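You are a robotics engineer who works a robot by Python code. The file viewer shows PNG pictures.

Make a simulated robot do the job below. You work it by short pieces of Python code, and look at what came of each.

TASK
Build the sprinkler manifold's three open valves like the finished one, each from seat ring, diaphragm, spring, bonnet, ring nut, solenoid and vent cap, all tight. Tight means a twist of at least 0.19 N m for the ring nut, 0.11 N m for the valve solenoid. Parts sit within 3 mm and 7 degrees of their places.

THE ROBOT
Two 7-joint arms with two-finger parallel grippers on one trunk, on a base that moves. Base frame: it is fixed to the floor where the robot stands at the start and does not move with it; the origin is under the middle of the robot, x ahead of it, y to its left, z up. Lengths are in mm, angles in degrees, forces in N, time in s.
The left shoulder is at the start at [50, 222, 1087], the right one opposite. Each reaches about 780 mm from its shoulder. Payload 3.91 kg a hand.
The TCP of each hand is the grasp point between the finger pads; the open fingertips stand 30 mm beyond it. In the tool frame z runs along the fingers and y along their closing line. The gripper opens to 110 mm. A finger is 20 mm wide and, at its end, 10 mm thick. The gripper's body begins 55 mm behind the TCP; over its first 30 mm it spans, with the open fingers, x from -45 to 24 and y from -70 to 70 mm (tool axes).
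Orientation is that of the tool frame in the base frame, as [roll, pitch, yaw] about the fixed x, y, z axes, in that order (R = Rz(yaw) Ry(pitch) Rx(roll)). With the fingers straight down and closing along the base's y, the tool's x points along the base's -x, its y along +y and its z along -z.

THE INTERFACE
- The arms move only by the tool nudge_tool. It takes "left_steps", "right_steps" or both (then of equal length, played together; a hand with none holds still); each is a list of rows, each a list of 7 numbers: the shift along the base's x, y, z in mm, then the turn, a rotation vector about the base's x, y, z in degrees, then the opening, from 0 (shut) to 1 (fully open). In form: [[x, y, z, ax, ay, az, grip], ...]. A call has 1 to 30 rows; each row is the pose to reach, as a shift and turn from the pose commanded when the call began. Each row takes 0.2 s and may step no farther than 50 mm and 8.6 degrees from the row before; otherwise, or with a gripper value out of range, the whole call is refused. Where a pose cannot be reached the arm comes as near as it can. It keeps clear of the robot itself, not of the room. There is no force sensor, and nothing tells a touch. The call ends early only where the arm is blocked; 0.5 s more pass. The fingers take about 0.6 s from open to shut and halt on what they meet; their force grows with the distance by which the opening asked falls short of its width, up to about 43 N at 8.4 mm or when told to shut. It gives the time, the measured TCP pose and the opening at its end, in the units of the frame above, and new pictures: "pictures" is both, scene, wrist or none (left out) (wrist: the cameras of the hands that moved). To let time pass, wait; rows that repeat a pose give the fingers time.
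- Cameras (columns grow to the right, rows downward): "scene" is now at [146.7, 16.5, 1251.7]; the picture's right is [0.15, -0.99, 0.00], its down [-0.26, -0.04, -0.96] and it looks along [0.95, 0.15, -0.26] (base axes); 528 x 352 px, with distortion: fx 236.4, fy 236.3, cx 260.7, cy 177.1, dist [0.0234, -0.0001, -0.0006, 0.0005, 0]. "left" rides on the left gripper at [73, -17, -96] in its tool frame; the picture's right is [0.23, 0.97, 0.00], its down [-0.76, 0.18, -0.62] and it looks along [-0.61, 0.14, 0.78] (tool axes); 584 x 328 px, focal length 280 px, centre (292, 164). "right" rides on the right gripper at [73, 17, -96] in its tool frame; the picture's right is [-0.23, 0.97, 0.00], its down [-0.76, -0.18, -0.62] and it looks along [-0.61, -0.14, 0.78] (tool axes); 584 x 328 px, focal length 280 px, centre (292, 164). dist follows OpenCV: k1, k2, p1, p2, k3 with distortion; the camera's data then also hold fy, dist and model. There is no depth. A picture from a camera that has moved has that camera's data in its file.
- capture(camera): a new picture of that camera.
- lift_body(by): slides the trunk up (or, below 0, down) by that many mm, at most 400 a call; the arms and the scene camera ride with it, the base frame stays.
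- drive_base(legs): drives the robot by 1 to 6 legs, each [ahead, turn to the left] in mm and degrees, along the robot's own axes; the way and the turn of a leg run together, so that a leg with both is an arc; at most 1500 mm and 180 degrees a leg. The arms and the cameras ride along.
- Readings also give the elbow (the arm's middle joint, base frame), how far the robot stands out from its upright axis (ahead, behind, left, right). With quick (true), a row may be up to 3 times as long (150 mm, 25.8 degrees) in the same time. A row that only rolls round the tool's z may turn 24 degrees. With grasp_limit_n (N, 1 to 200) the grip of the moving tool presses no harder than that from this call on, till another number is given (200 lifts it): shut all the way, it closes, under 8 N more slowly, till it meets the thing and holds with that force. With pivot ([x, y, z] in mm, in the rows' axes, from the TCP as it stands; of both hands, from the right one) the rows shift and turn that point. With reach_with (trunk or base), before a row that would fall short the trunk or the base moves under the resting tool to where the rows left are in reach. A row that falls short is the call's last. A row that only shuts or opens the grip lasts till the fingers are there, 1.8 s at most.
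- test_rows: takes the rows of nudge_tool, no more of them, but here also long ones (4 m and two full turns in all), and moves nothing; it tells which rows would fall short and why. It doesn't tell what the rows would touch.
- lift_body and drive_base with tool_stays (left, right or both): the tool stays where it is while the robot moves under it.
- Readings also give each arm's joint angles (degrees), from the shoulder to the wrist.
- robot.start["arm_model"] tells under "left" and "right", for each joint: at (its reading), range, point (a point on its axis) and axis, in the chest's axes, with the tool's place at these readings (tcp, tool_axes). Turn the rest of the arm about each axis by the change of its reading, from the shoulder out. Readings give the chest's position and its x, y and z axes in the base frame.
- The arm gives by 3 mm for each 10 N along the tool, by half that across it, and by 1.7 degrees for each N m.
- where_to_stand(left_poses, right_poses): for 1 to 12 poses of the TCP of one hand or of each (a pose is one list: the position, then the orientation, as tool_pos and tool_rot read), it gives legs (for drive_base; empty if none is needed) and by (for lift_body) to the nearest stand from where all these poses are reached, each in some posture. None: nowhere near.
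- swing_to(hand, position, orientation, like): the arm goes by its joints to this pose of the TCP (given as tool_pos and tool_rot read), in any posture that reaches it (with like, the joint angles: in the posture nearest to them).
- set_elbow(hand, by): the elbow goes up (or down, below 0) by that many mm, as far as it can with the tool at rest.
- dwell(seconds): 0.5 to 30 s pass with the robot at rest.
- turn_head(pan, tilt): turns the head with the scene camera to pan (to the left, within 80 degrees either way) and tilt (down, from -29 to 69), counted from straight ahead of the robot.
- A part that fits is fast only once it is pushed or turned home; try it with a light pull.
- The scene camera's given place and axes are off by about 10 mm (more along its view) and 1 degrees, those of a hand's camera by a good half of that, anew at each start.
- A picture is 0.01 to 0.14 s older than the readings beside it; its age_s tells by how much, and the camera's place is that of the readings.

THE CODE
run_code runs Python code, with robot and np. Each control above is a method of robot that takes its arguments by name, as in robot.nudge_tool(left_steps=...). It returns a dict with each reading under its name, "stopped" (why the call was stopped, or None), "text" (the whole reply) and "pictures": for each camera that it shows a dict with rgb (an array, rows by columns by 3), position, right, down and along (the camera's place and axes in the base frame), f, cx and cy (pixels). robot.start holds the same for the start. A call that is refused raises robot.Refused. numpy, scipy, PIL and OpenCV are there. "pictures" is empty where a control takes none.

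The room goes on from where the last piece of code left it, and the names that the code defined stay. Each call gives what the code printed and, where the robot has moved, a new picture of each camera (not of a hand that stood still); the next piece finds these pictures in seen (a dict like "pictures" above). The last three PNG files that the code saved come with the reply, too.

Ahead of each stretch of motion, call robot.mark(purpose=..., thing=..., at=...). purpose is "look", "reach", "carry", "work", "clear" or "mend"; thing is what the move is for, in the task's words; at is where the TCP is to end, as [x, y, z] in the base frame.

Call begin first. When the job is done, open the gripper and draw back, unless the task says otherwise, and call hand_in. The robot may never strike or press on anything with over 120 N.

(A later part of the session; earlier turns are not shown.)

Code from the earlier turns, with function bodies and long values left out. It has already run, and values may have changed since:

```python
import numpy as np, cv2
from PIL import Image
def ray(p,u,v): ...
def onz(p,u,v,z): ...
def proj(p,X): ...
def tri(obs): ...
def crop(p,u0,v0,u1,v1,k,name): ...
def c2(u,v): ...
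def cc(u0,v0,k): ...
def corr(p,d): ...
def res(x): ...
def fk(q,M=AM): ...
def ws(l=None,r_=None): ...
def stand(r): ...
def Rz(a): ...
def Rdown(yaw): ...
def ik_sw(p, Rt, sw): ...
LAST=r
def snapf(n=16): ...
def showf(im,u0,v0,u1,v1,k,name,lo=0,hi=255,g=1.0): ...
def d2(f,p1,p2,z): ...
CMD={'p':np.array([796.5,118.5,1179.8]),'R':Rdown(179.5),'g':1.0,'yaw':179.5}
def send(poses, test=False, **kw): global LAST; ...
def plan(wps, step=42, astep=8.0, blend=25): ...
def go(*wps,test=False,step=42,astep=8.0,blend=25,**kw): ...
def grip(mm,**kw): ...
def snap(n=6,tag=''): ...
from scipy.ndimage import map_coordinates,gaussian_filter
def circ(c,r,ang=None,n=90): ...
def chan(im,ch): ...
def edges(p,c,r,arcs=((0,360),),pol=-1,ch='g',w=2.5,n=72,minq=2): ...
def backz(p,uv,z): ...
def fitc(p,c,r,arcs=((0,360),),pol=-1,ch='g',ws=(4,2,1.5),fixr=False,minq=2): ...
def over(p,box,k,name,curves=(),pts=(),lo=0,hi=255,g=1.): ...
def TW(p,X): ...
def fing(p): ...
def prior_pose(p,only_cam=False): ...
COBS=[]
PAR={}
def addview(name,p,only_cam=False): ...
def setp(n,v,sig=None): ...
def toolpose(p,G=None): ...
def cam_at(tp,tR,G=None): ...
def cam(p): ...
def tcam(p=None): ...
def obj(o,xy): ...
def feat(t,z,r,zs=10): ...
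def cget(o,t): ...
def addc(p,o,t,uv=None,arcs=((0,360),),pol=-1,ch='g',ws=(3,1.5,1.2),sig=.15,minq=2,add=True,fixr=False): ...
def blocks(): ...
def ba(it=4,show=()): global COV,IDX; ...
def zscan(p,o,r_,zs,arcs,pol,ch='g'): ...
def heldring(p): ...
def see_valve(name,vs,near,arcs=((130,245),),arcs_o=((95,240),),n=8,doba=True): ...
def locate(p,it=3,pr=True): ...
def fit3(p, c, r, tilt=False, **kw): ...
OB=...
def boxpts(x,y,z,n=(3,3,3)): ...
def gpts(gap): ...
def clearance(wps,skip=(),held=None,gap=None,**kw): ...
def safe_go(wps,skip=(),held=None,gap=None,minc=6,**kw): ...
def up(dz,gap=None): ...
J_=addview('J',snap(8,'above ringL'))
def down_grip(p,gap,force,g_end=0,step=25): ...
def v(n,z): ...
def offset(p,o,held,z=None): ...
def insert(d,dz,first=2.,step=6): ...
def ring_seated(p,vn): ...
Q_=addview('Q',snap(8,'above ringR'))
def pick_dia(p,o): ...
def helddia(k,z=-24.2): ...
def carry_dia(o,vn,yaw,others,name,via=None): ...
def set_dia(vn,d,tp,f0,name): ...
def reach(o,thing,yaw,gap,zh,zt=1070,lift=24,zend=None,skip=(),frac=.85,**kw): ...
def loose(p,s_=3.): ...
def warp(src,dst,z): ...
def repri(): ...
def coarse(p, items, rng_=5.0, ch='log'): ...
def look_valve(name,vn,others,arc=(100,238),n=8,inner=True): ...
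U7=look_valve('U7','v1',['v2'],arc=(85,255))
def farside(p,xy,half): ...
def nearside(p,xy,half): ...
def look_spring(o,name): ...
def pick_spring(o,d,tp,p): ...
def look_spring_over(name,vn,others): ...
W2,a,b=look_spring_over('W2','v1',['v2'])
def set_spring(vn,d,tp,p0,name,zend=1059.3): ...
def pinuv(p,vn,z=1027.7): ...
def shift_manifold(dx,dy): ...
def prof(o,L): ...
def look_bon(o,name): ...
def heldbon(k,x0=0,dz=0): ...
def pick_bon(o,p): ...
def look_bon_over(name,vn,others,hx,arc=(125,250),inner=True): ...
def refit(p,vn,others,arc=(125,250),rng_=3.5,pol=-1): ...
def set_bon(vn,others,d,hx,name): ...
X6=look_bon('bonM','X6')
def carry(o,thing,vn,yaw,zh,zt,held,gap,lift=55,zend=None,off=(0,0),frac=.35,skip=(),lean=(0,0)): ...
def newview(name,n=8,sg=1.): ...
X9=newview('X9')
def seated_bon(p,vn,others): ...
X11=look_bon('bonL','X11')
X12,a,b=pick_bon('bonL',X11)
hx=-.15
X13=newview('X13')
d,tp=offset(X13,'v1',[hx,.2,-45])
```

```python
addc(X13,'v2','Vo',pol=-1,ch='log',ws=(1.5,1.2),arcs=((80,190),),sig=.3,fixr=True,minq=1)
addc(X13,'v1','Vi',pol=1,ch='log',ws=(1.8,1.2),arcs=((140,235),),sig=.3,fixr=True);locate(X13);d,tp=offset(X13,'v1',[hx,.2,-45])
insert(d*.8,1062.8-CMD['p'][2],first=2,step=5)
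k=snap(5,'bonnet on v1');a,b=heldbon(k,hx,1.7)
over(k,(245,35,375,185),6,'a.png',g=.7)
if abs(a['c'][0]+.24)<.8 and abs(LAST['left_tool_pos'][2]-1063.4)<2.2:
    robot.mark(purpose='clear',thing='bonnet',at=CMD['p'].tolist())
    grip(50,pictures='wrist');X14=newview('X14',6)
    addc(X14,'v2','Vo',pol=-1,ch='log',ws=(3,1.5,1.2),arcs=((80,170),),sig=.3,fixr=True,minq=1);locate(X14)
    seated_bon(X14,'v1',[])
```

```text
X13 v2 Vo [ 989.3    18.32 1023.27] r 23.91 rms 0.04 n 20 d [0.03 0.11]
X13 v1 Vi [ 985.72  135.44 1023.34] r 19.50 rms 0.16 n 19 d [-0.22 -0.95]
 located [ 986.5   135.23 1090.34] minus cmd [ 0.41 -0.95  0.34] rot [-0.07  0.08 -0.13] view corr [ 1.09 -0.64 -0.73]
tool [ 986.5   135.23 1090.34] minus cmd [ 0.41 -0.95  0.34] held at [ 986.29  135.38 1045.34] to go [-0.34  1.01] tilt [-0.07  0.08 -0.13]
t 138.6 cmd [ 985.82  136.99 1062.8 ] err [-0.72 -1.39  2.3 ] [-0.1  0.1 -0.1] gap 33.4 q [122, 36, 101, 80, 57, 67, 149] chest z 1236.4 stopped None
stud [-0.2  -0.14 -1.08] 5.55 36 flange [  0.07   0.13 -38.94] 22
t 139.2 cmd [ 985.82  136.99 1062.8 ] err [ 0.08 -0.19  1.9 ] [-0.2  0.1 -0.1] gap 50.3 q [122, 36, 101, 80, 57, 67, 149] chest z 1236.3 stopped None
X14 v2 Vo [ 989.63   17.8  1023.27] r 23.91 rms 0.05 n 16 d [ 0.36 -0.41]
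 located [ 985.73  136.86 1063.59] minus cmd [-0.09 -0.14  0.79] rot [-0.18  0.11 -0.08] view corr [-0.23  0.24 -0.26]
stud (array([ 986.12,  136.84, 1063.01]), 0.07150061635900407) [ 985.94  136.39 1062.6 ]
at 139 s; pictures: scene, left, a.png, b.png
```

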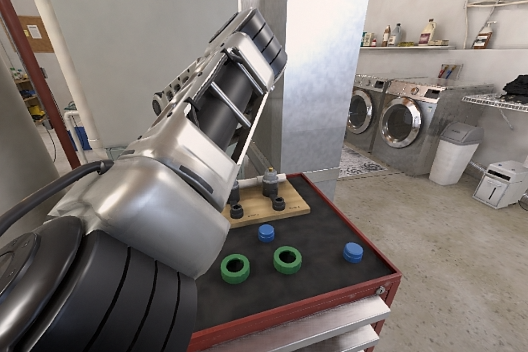

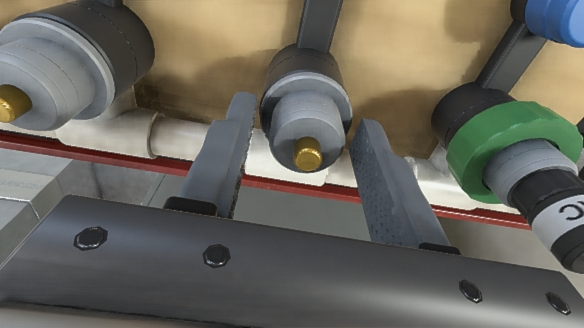

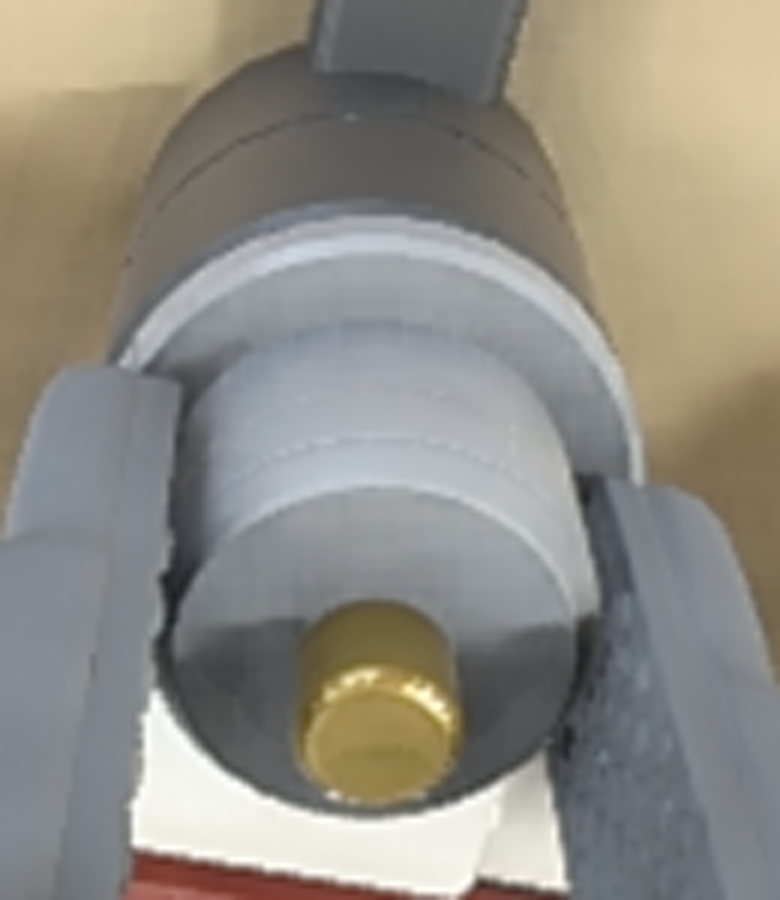

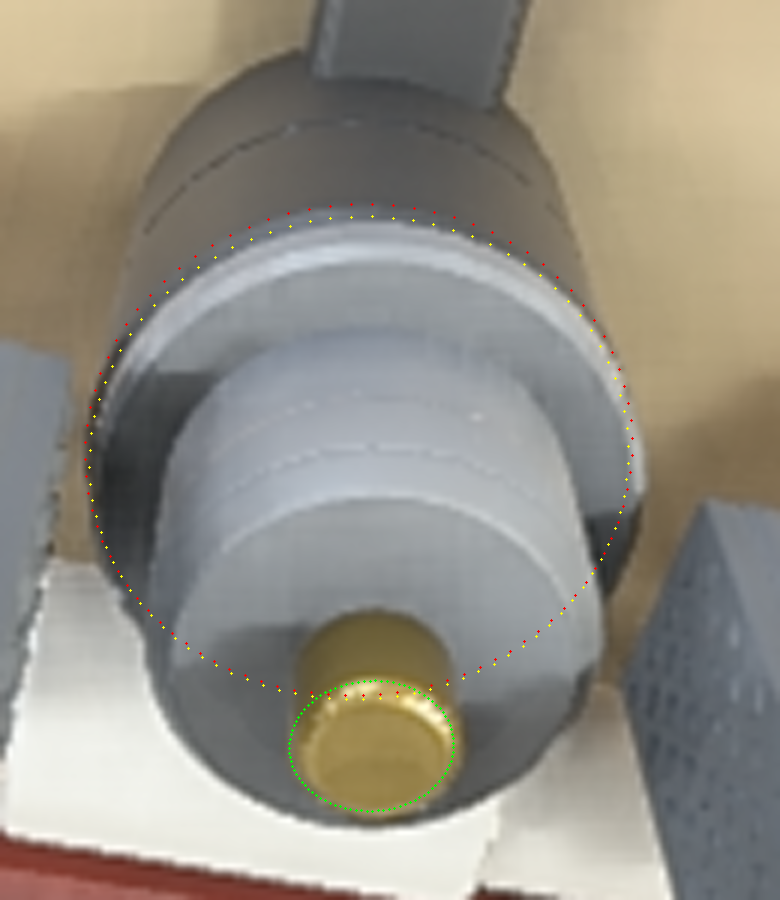

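```python
def rscan(p,c,rs,arcs,pol,ch='g'):
    q=cam(p) if 'T0' in p else p;I=chan(p['f32'],ch);ang=np.concatenate([np.arange(a,b,3.) for a,b in arcs]);out=[]
    for r_ in rs:
        u1=proj(q,circ(c,r_+.3,ang));u0=proj(q,circ(c,r_-.3,ang))
        out.append(np.mean(map_coordinates(I,[u1[:,1],u1[:,0]],order=3)-map_coordinates(I,[u0[:,1],u0[:,0]],order=3))*pol)
    out=np.array(out);return [(round(float(rs[i]),2),round(float(out[i]),1)) for i in range(1,len(rs)-1) if out[i]>out[i-1] and out[i]>=out[i+1] and out[i]>.25*out.max()]
def rect(p,c,half,k=8):
    q=cam(p) if 'T0' in p else p;g=np.arange(-half,half,1/k);yy,xx=np.meshgrid(g,g)
    X=np.c_[c[0]+xx.ravel(),c[1]+yy.ravel(),np.full(xx.size,c[2])];m=proj(q,X).astype(np.float32)
    return cv2.remap(p['f32'].astype(np.float32),m[:,0].reshape(xx.shape),m[:,1].reshape(xx.shape),cv2.INTER_CUBIC)
addc(X6,'nutM','Nti',(130,75),pol=1,ch='g',ws=(5,2,1.2),sig=.6);addc(X6,'nutL','Nti',pol=1,ch='g',ws=(3,1.5,1.2),sig=.6)
ba(it=2,show=('Nti','nut'))
for p,o in ((X6,'nutM'),(X6,'nutL'),(Q_,'nutR'),(J_,'nutL')):
    c=cget(o,'Nti')[0];print(rscan(p,c,np.arange(25,35,.1),farside(p,c,80),-1,'green'),zscan(p,o,30,np.arange(950,970,.2),nearside(p,c,50),-1,'green'))
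showf(np.hstack([rect(X6,cget('nutM','Nti')[0],45),rect(Q_,cget('nutR','Nti')[0],45)]),0,0,1440,720,1,'a.png',g=.7)
v0=2*v('v1',0)-v('v2',0);setp('v0.x',v0[0],30);setp('v0.y',v0[1],30);print(v0)
for p in (X13,W2,U7):
    ns=nearside(p,v0,40)
    print(p['name'],'nut bottom',zscan(p,'v0',30,np.arange(1000,1025,.2),ns,-1,'green'),'hole',zscan(p,'v0',17.4,np.arange(1025,1045,.2),ns,1,'green'),'top far',zscan(p,'v0',29.8,np.arange(1025,1045,.2),((-40,20),),-1,'green'))
over(cam(X13),(410,50,584,230),7,'b.png',[circ(v('v0',1033.5),17.9),circ(v('v0',1033.5),30),circ(v('v0',1012),30),circ(v('v0',1053),16.2),circ(v('v0',1094),14)],g=.7)
```

```text
X6 nutM Nti [748.94  49.34 979.03] r 17.72 rms 0.14 n 70 d [ 2.14 -1.47]
X6 nutL Nti [736.94 260.35 979.03] r 17.73 rms 0.11 n 72 d [-0.57 -0.2 ]
mount -5.66(0.15) 0.47(0.28) 6.07(0.69) 0.14(0.07) -0.39(0.04) -0.32(0.04) cam in tool [ 67.96 -22.06 -91.75] bad [(('X13', 'v1', 'Vi'), 41)]
Nti.z 978.87(0.82); Nti.r 17.96(0.14); nutL.x 737.55(0.40); nutL.y 260.65(0.39); nutR.x 742.49(0.77); nutR.y -62.30(0.64); nutM.x 749.28(0.57); nutM.y 48.66(0.54)
[(29.2, 26.7)] [(962.4, 21.2)]
[(29.5, 29.7)] [(960.8, 18.0)]
[(29.4, 34.4)] [(961.8, 19.7)]
[(28.5, 22.0)] [(961.0, 12.6)]
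[982.55 254.56   0.  ]
X13 nut bottom [(1017.2, 22.1)] hole [(1034.8, 17.5)] top far [(1034.8, 18.4)]
W2 nut bottom [(1017.4, 24.9)] hole [(1035.0, 19.0)] top far [(1034.2, 13.9)]
U7 nut bottom [(1017.8, 24.2)] hole [(1035.8, 19.2)] top far [(1034.8, 13.7), (1044.0, 8.1)]
at 139 s; pictures: a.png, b.png
```

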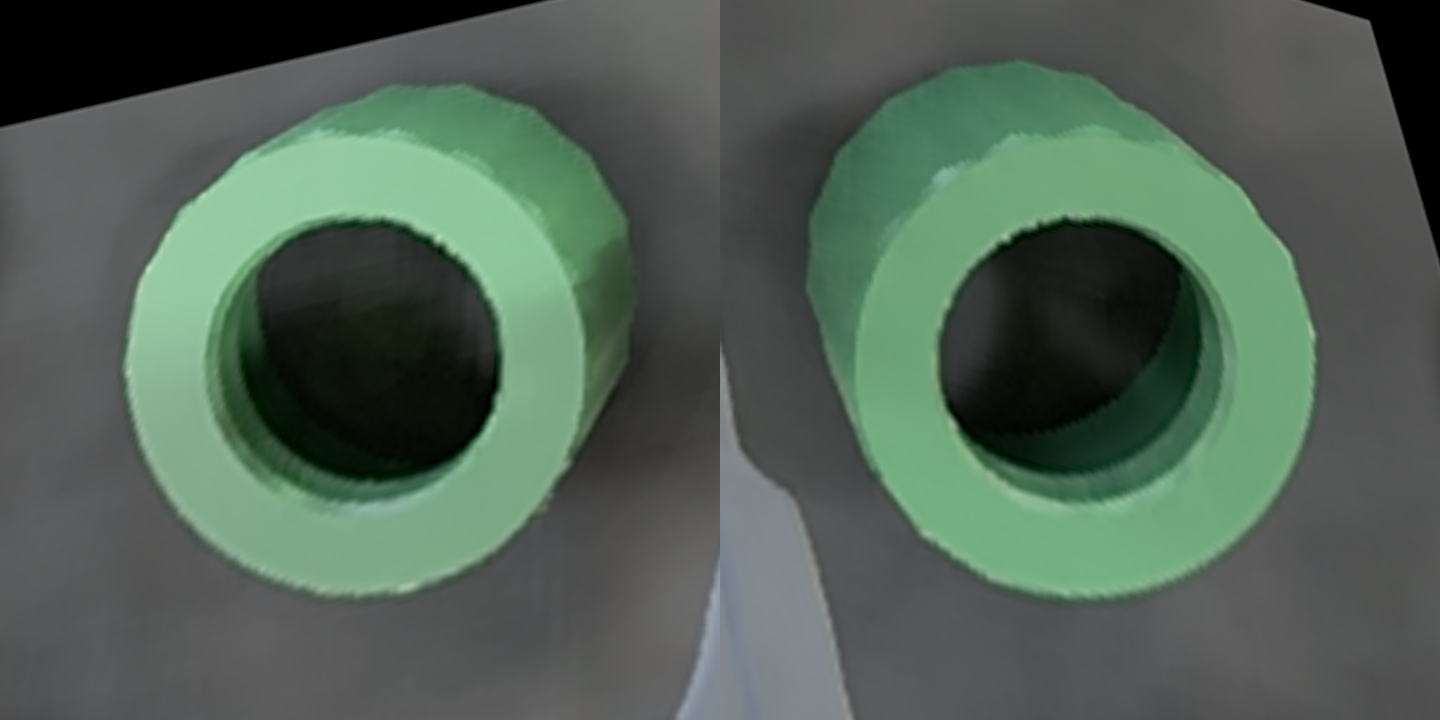

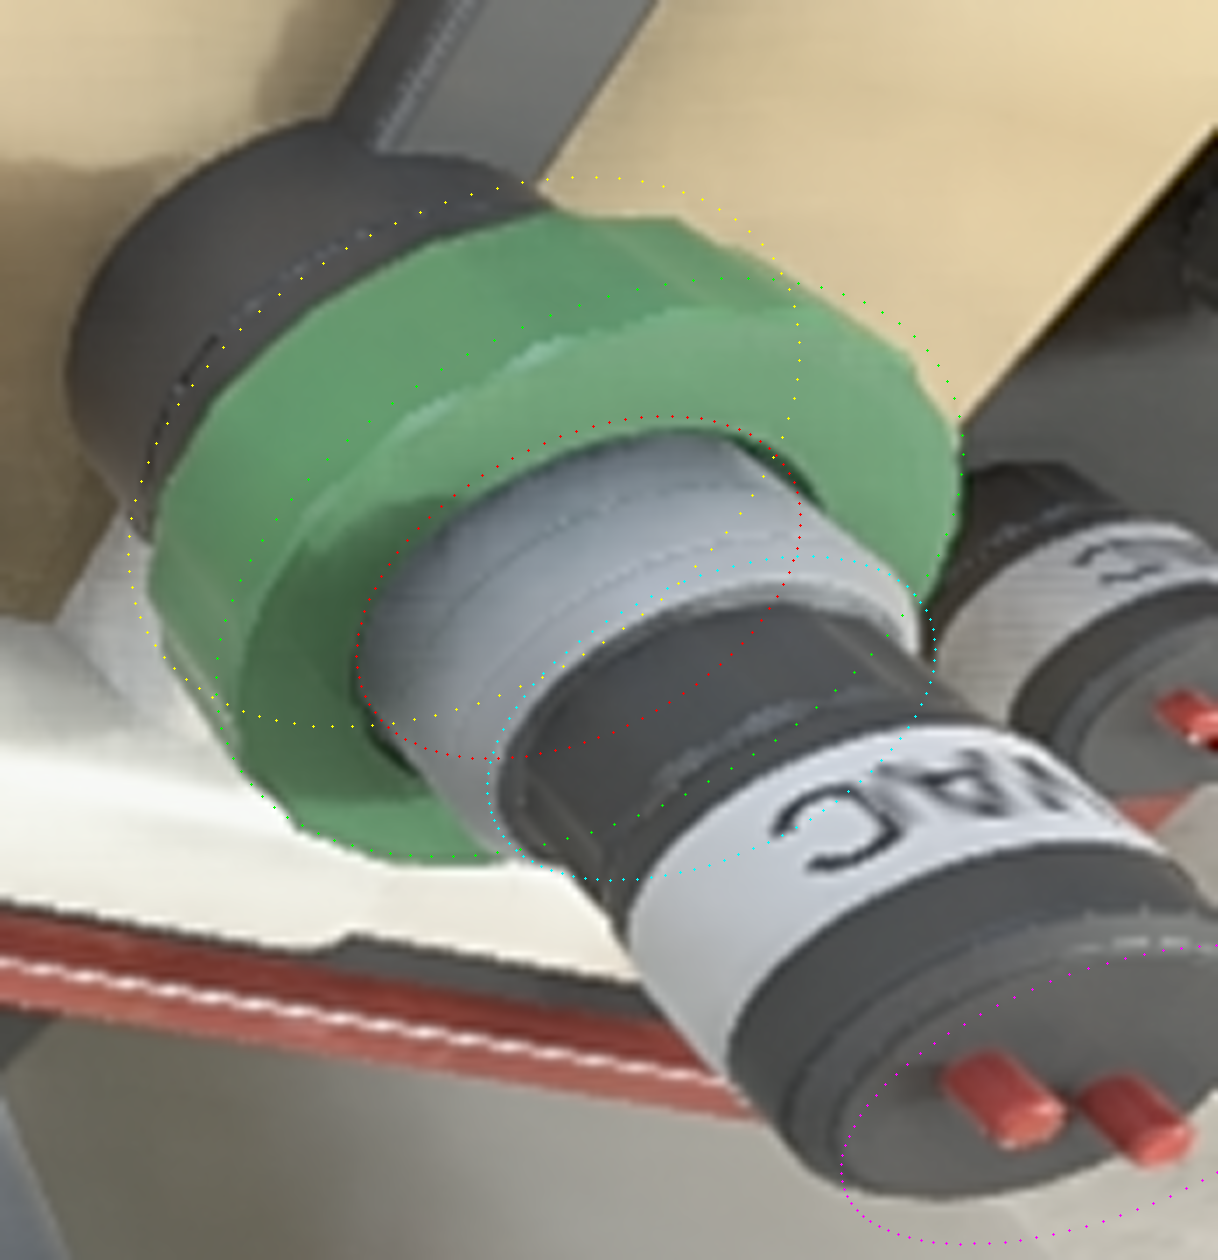

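```python
COBS[:]=[c_ for c_ in COBS if c_[:3]!=('X13','v1','Vi')]
for o in ('nutL','nutM','nutR'): OB[o][:2]=v(o,0)[:2]
def look_nut(o,name):
    p=newview(name,8,.7);c=cget(o,'Nti')[0]
    coarse(p,[(c,17.9,((0,360),),1)],4,'g')
    addc(p,o,'Nti',pol=1,ch='g',ws=(2,1.5,1.2),sig=.4);locate(p)
    over(cam(p),(220,30,400,190),6,'a.png',[circ(*cget(o,'Nti')),circ(c,28.8)],g=.8)
    return p
reach('nutL','ring nut',195,74,1026,zt=1092,lift=45,zend=993,skip=('v1',),frac=.75)
Y1=look_nut('nutL','Y1');d,tp=offset(Y1,'nutL',[0,.2,-25])
```

```text
clearance [(36.3, 'v0'), (42.7, 'n0'), (48.1, 'capL'), (49.0, 'v0n')]
t 141.7 cmd [ 737.55  260.65 1026.  ] err [ 2.05 -4.65 -0.9 ] [ 0.07  0.12 -0.  ] gap 73.1 q [144, 33, 85, 138, 74, 40, 105] chest z 1235.5 stopped None
coarse [14.97  0.25 -0.25]
Y1 nutL Nti [737.84 260.82 978.87] r 17.88 rms 0.17 n 71 d [0.29 0.17]
 located [ 739.1   255.94 1025.  ] minus cmd [ 1.55 -4.71 -1.  ] rot [ 0.07  0.16 -0.07] view corr [-0.59  0.04  0.18]
tool [ 739.1   255.94 1025.  ] minus cmd [ 1.55 -4.71 -1.  ] held at [ 738.98  256.16 1000.  ] to go [-1.43  4.49] tilt [ 0.07  0.16 -0.07]
at 142 s; pictures: scene, left, a.png
```

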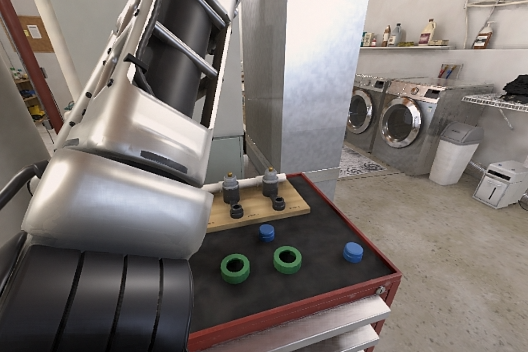

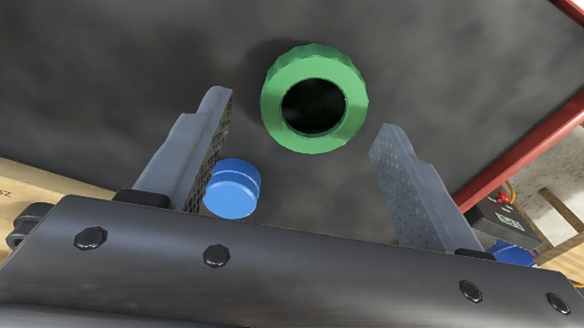

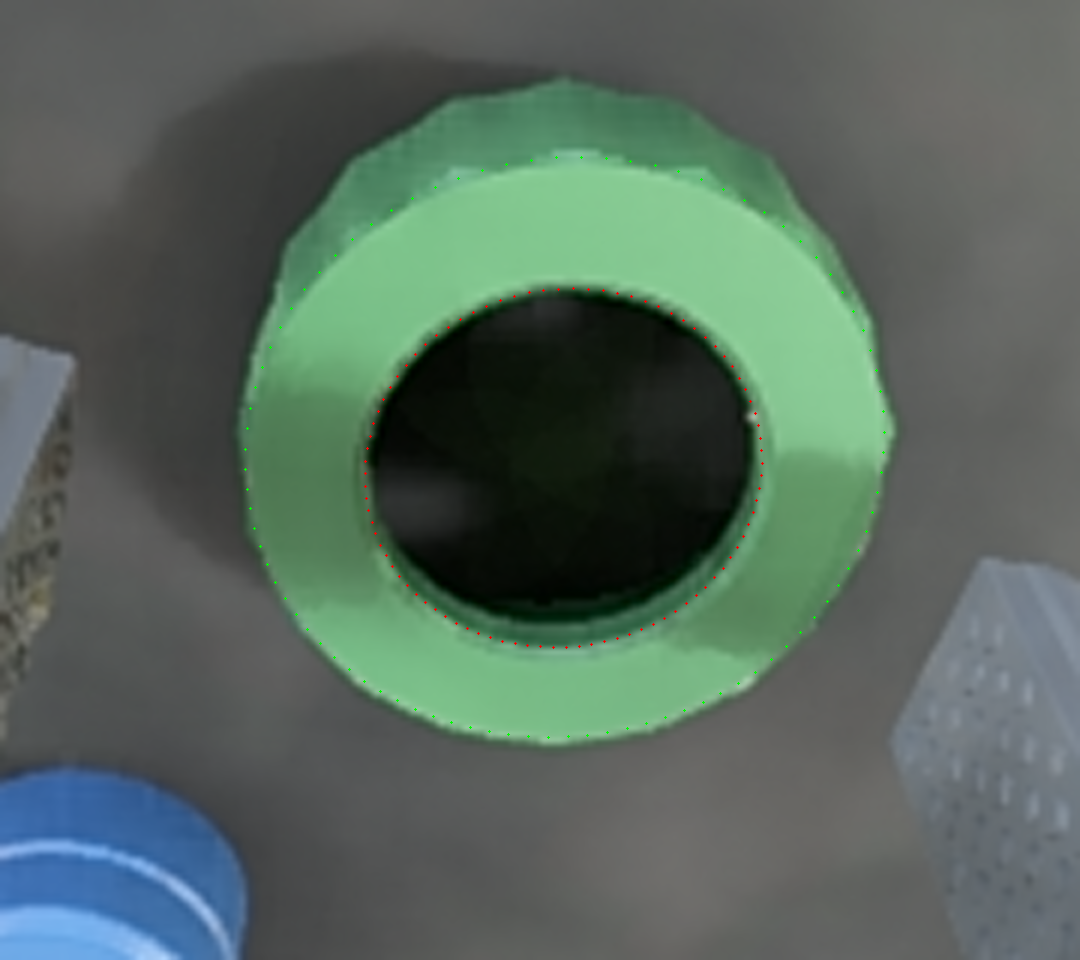

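```python
def heldnut(k,x0=0,zt=-14.1):
    q=tcam(k)
    a=fitc(q,[x0,.2,zt],17.85,pol=1,ws=(5,2,1.3),ch='g')
    b=fitc(q,a['c'],28.8,arcs=((-25,55),),ws=(3,1.5),ch='green',fixr=True)
    print('hole',a['c'],round(a['r'],2),a['n'],'outer far',b['c'],b['n']);return a,b
def pick_nut(o,p,force=14):
    d,tp=offset(p,o,[0,.2,-25]);e=tp-p['cp'];tg=v(o,993)-np.r_[.6*e[:2],0]
    down_grip(tg,68,force)
    k=snap(8,o+' gripped');a,b=heldnut(k)
    over(tcam(k),(220,50,400,210),6,'a.png',[circ(a['c'],a['r']),circ(a['c'],28.8)],g=.8)
    return k,a,b
Y2,a,b=pick_nut('nutL',Y1)
```

```text
tool [ 739.1   255.94 1025.  ] minus cmd [ 1.55 -4.71 -1.  ] held at [ 738.98  256.16 1000.  ] to go [-1.43  4.49] tilt [ 0.07  0.16 -0.07]
t 143.9 cmd [736.62 263.48 993.  ] err [ 0.18 -1.78 -0.1 ] [ 0.07  0.12 -0.  ] gap 58.1 q [148, 40, 87, 136, 82, 34, 97] chest z 1237.6 stopped None
hole [  0.42   0.18 -14.1 ] 18.0 69 outer far [  1.39   0.51 -14.1 ] 16
at 144 s; pictures: scene, left, a.png
```

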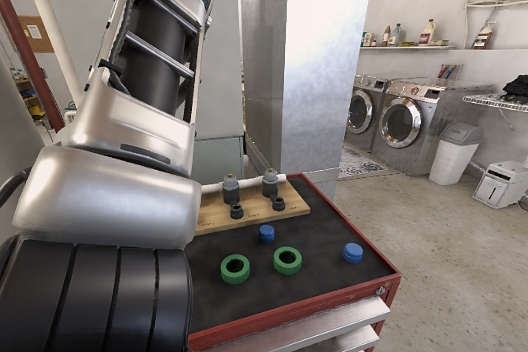

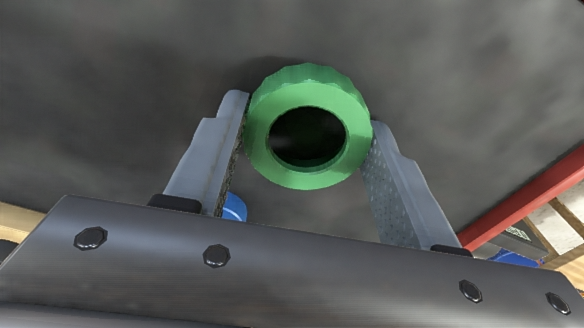

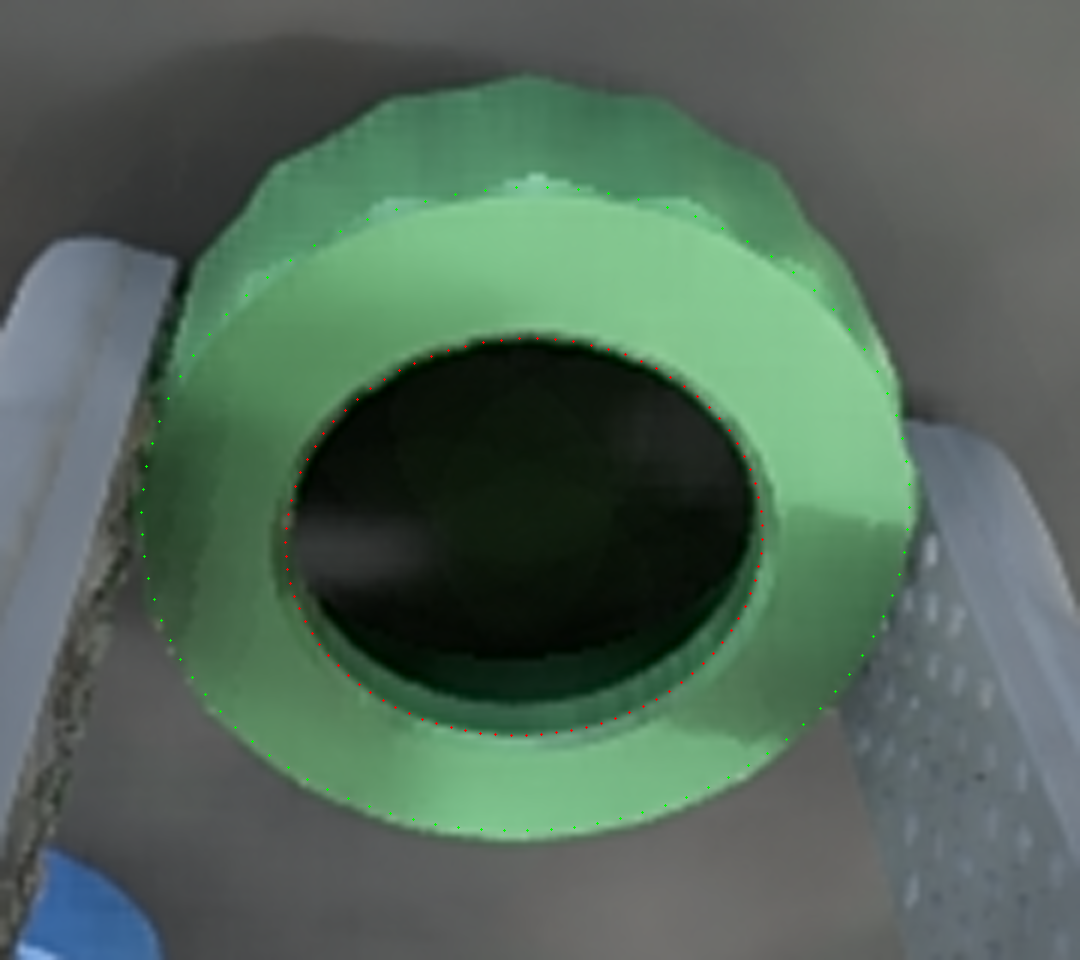

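```python
for b_n,vn,of in (('b1','v1',(.25,.45)),('b2','v2',(1.15,.2)),('b3','v3',(-.5,-.8))):
    setp(b_n+'.x',PAR[vn+'.x']+of[0],.4);setp(b_n+'.y',PAR[vn+'.y']+of[1],.4)
setp('studv.z',1062.6,.5);setp('studv.r',5.73,.1);setp('studv.b',0,.1)
def look_nut_over(name,vn,hx,others=()):
    p=newview(name,8,.8);bn='b'+vn[1]
    for o in (bn,)+tuple(others):
        c=cget(o,'studv')[0];addc(p,o,'studv',ch='red',arcs=farside(p,c,90),ws=(8,3,1.5) if o==bn else (4,2,1.5),sig=.25,fixr=True);locate(p,pr=False)
    locate(p);heldnut(p,hx);d,tp=offset(p,vn,[hx,.2,-25])
    over(cam(p),(220,20,400,200),6,'b.png',[circ(*cget(vn,'Vo')),circ(*cget(bn,'studv')),circ(v(bn,1053.2),16.2)],g=.7)
    return p,d,tp
hx=.25
carry('nutL','ring nut','v1',194,1079,1122,(30,36),58,lift=70,zend=1050,off=(hx,.2))
Y3,d,tp=look_nut_over('Y3','v1',hx)
showf(Y3['f32'],0,0,584,328,2,'a.png')
```

```text
clearance [(36.5, 'capL'), (44.8, 'v0'), (48.0, 'v2'), (49.1, 'n1')]
t 147.1 cmd [ 985.71  136.17 1079.  ] err [ 1.29 -0.47  4.6 ] [ 0.17 -0.27 -0.1 ] gap 20.5 q [121, 35, 98, 79, 59, 71, 163] chest z 1237.3 stopped None
Y3 b1 studv [ 985.35  135.99 1062.6 ] r 5.73 rms 0.19 n 29 d [-0.8  -0.88]
 located [ 986.88  136.91 1085.26] minus cmd [1.18 0.74 6.26] rot [ 0.12 -0.25 -0.18] view corr [0.31 0.5  0.85]
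numpy/_core/fromnumeric.py:3860: RuntimeWarning: Mean of empty slice.
  return _methods._mean(a, axis=axis, dtype=dtype,
numpy/_core/_methods.py:144: RuntimeWarning: invalid value encountered in scalar divide
  ret = ret.dtype.type(ret / rcount)
hole [ -0.66  -0.54 -14.1 ] 18.35 22 outer far [ -0.66  -0.54 -14.1 ] 0
tool [ 986.88  136.91 1085.26] minus cmd [1.18 0.74 6.26] held at [ 987.19  137.21 1060.26] to go [-1.29 -0.79] tilt [ 0.12 -0.25 -0.18]
at 148 s; pictures: scene, left, b.png, a.png
```

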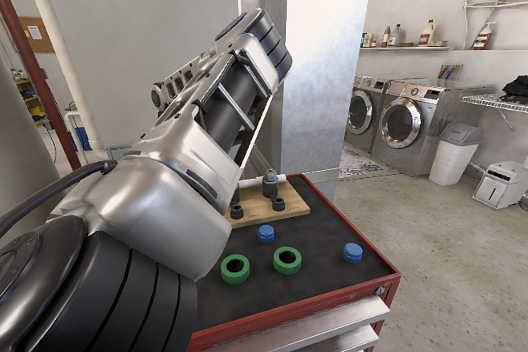

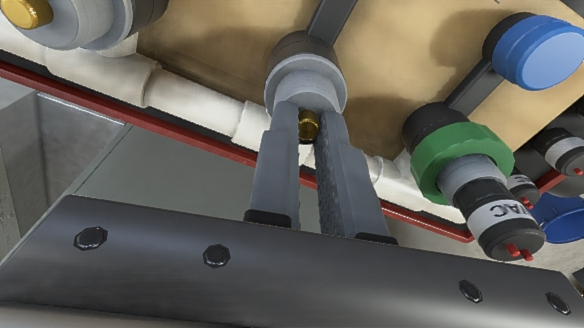

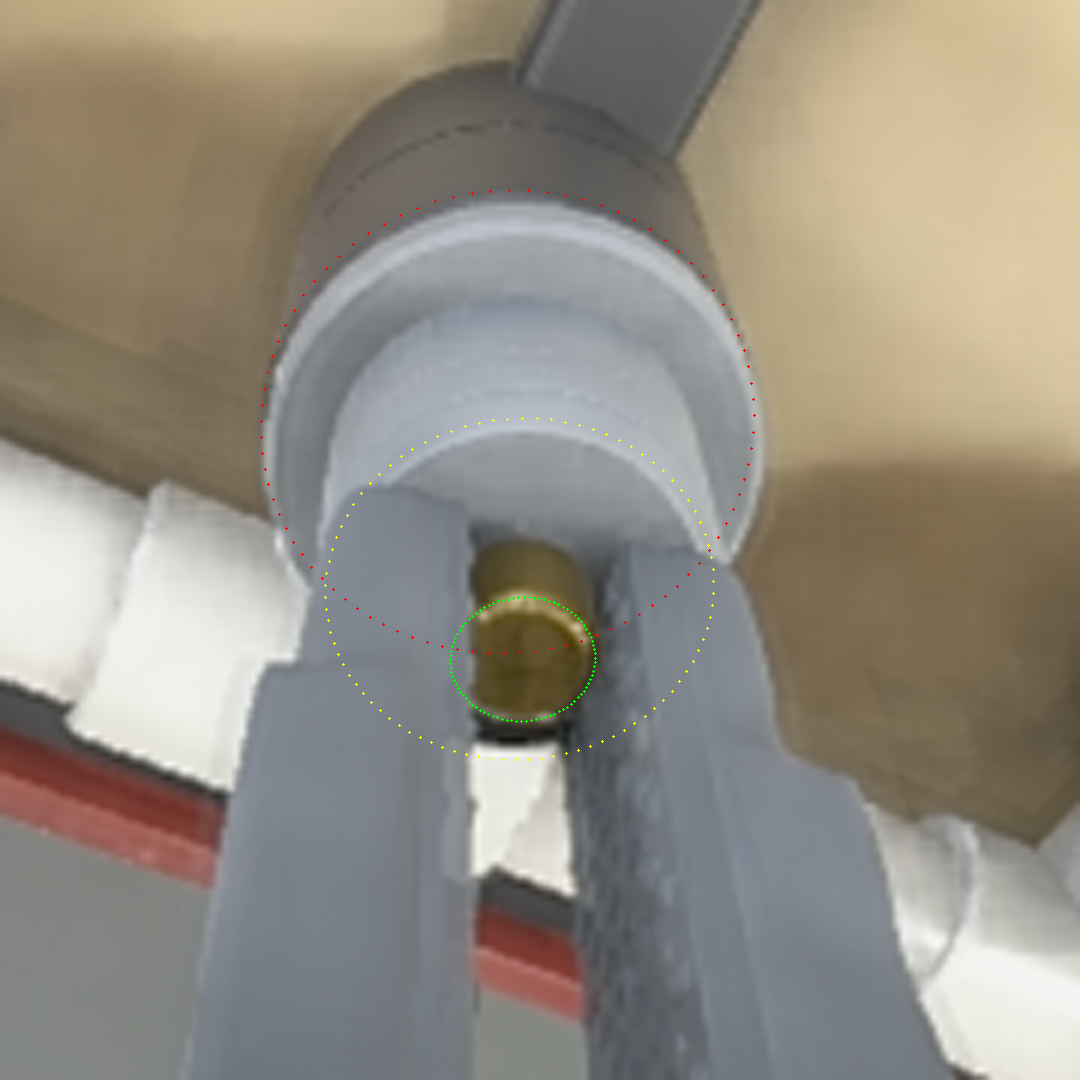

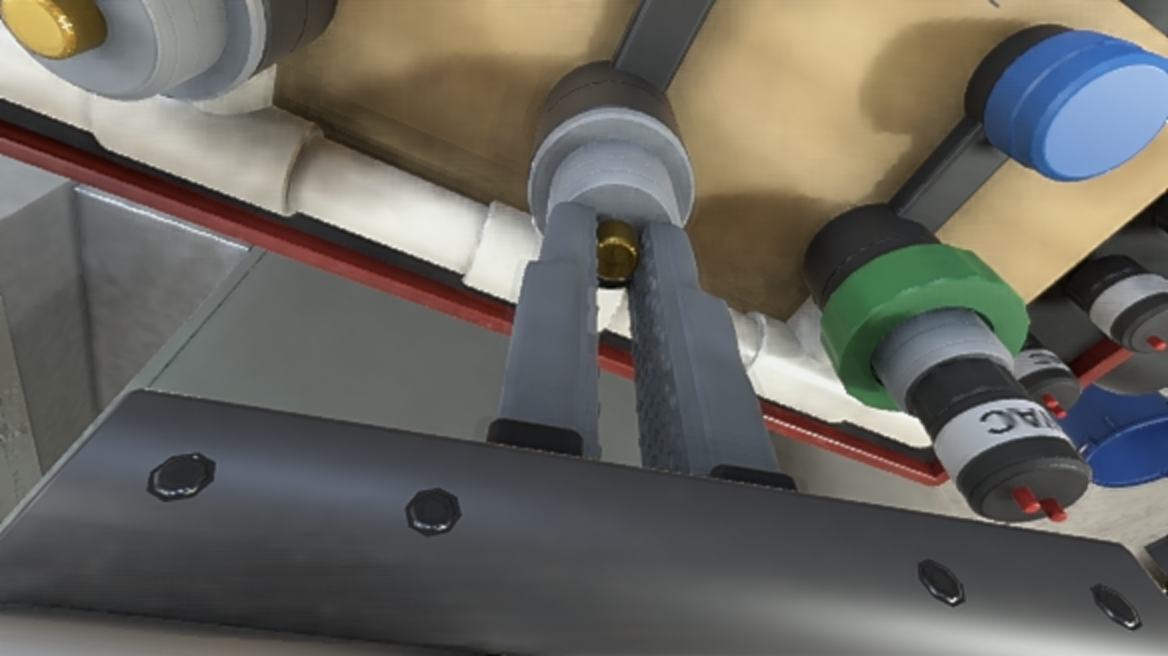

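```python
COBS[:]=[c_ for c_ in COBS if c_[0]!='Y3']
robot.mark(purpose='mend',thing='ring nut',at=[770,235,1130])
p1=CMD['p']+[0,0,5.5]
r=send([(p1,CMD['R'],14/110),(p1,CMD['R'],30/110)],grasp_limit_n=200)
assert r['left_finger_gap']>24
OB['v1'][3]=1064
r=safe_go([up(40,40),((770,235,1130),194,74)],skip=('v1',))
Y4=newview('Y4',6)
showf(Y4['f32'],0,0,584,328,3,'a.png')
```

```text
t 148.6 cmd [ 985.71  136.17 1084.5 ] err [1.09 0.93 1.  ] [ 0.07  0.12 -0.1 ] gap 29.9 q [121, 35, 98, 79, 58, 72, 163] chest z 1238.6 stopped None
clearance [(50.7, 'v0'), (62.5, 'v2'), (63.8, 'v0n'), (69.9, 'n1')]
t 150.7 cmd [ 770.  235. 1130.] err [3.1 1.  0.5] [-0.32  0.02 -0.1 ] gap 74.0 q [138, 16, 75, 130, 53, 62, 126] chest z 1236.5 stopped None
at 151 s; pictures: scene, left, a.png
```

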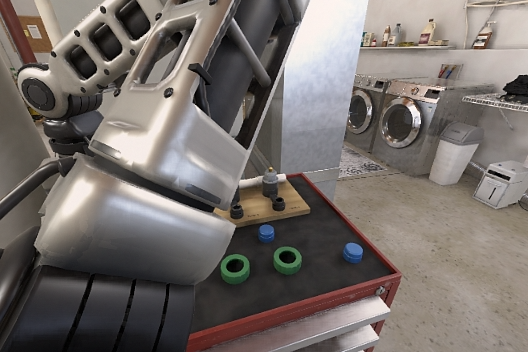

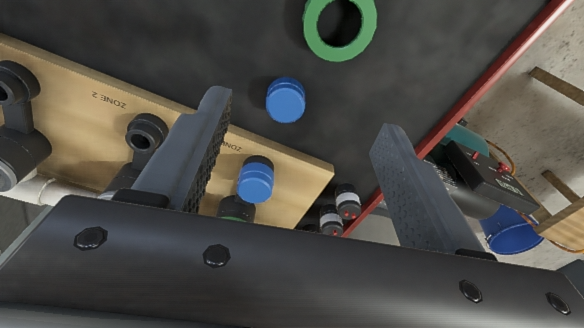

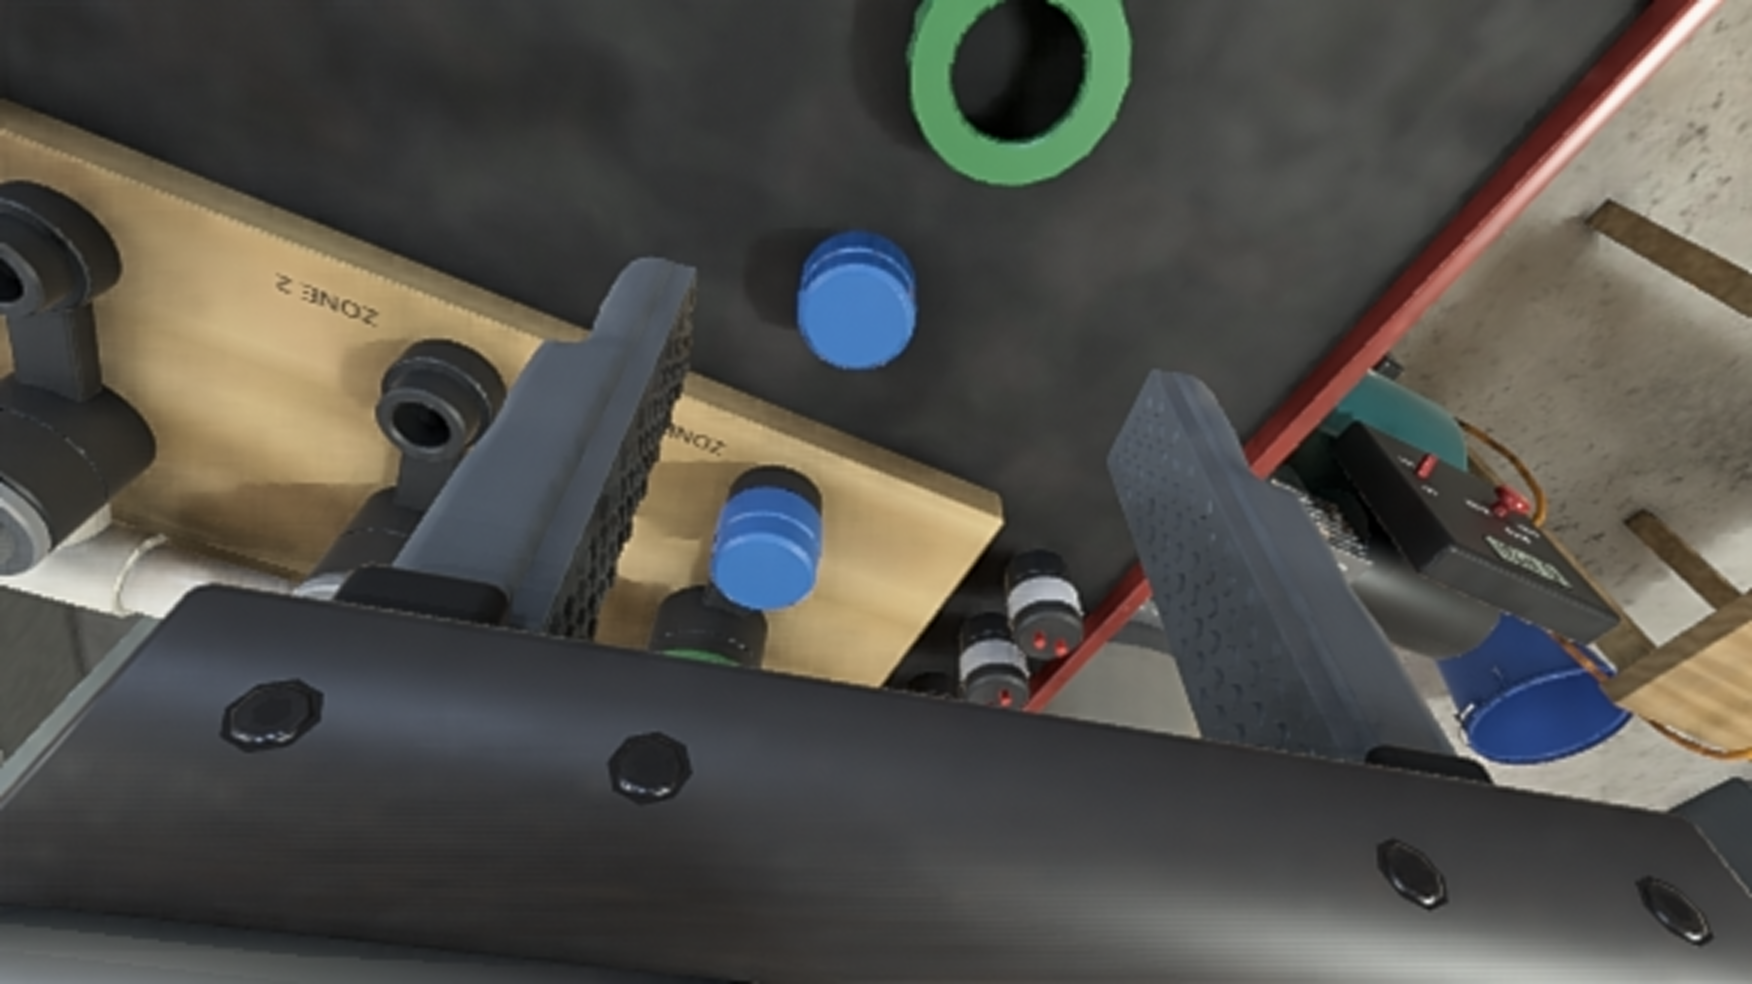

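```python
def ribphase(p,c,arcs,r0=29.,q=None):
    q=q or cam(p);e=edges(q,c,r0,arcs,-1,'green',3,n=360);X=backz(q,e,c[2])[:,:2]-c[:2]
    th=np.arctan2(X[:,1],X[:,0]);rr=np.hypot(*X.T)
    M=np.c_[np.ones_like(th),np.cos(th),np.sin(th),np.cos(16*th),np.sin(16*th)];co=np.linalg.lstsq(M,rr,rcond=None)[0]
    return round(float(np.degrees(np.arctan2(co[4],co[3]))/16%22.5),1),round(float(np.hypot(co[3],co[4])),2),round(float(rr.mean()),2)
c=cget('nutL','Nti')[0]
f=fitc(cam(Y4),c,17.9,pol=1,ws=(6,2,1.3));print(f['c'],f['r'],'was',c)
print('before',ribphase(Y1,np.r_[c[:2],958.5],nearside(Y1,c,55)),'top far',ribphase(Y1,np.r_[c[:2],978.3],farside(Y1,c,70)))
print('gripped (tool frame, add 15)',ribphase(Y2,np.array([.25,.2,-34.5]),((140,250),),q=tcam(Y2)))
print('now',ribphase(Y4,np.r_[f['c'][:2],978.3],farside(Y4,c,70)))
Image.fromarray(np.hstack([over(Y2,(225,85,275,165),10,None,g=.6),over(Y2,(345,85,395,165),10,None,g=.6)])).save('a.png')
```

```text
[738.71 263.14 978.87] 17.30169267577667 was [737.55 260.65 978.87]
before (4.9, 0.2, 28.93) top far (6.7, 0.03, 29.75)
gripped (tool frame, add 15) (13.3, 0.23, 28.73)
now (11.3, 0.19, 28.56)
at 151 s; pictures: a.png
```

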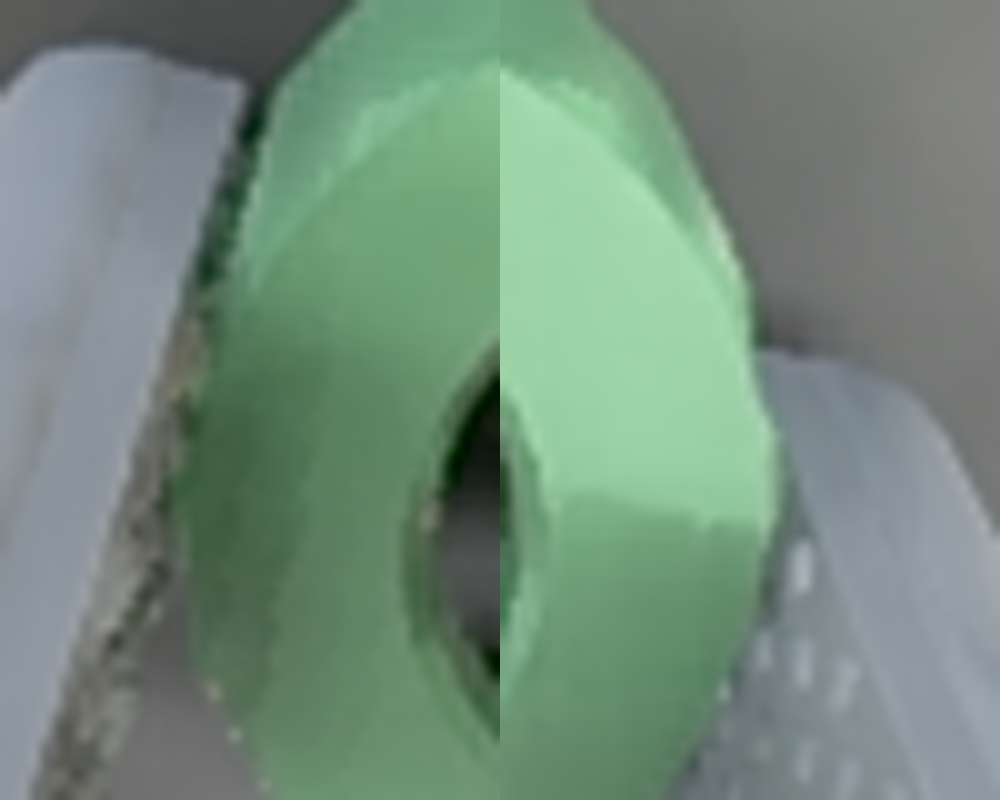

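```python
COBS[:]=[(a_1,('nutLa' if b_1=='nutL' else b_1),c_,d_,e_) for a_1,b_1,c_,d_,e_ in COBS]
setp('nutLa.x',PAR['nutL.x'],30);setp('nutLa.y',PAR['nutL.y'],30);setp('nutL.x',738.7,30);setp('nutL.y',263.1,30)
OB['nutL']=[738.7,263.1,30,982]
robot.mark(purpose='mend',thing='ring nut',at=[738.7,263.1,993])
r=safe_go([(v('nutL',1065),195,74),(v('nutL',1026),195,74)],skip=('nutL',))
Y5=newview('Y5',8,.7);c=cget('nutL','Nti')[0]
addc(Y5,'nutL','Nti',pol=1,ch='g',ws=(6,2,1.2),sig=.4);ba(it=2,show=('nutL',))
def down_grip(p,gap,force,g_end=0,step=25,wait=2):
    ps,yw=plan([(p,CMD['yaw'],gap)],step)
    ps+=[(ps[-1][0],ps[-1][1],ps[-1][2])]+[(ps[-1][0],ps[-1][1],g_end/110)]*(1+wait)
    return send(ps,grasp_limit_n=force,pictures='wrist')
Y6,a,b=pick_nut('nutL',Y5,force=20)
print(ribphase(Y6,np.array([.25,.2,-34.5]),((140,250),),q=tcam(Y6)))
```

```text
clearance [(46.4, 'capL'), (111.4, 'n0'), (134.7, 'nutM'), (139.3, 'n1')]
t 151.9 cmd [ 738.7  263.1 1026. ] err [-1.2 -2.8  3.6] [-0.39  0.31 -0.3 ] gap 74.0 q [147, 33, 83, 137, 72, 39, 106] chest z 1236.6 stopped None
Y5 nutL Nti [738.64 262.69 978.87] r 19.11 rms 0.38 n 29 d [-0.06 -0.41]
mount -5.66(0.15) 0.49(0.28) 6.09(0.69) 0.15(0.07) -0.39(0.04) -0.31(0.04) cam in tool [ 67.93 -22.05 -91.75] bad [(('Y5', 'nutL', 'Nti'), 47)]
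nutL.x 737.80(0.86); nutL.y 262.49(0.79); nutLa.x 737.55(0.39); nutLa.y 260.61(0.37)
tool [ 737.96  259.83 1026.64] minus cmd [-0.74 -3.27  0.64] held at [ 737.74  259.87 1001.64] to go [0.06 2.61] tilt [-0.35  0.38 -0.4 ]
t 158.2 cmd [738.25 264.45 993.  ] err [-1.05 -3.65 16.2 ] [-2.72 -1.45  0.08] gap 54.4 q [152, 38, 82, 137, 78, 36, 99] chest z 1236.0 stopped None
hole [ -0.1   -0.48 -14.1 ] 16.48 29 outer far [ -0.1   -0.48 -14.1 ] 0
(4.1, 0.21, 29.11)
at 162 s; pictures: scene, right, left, a.png
```

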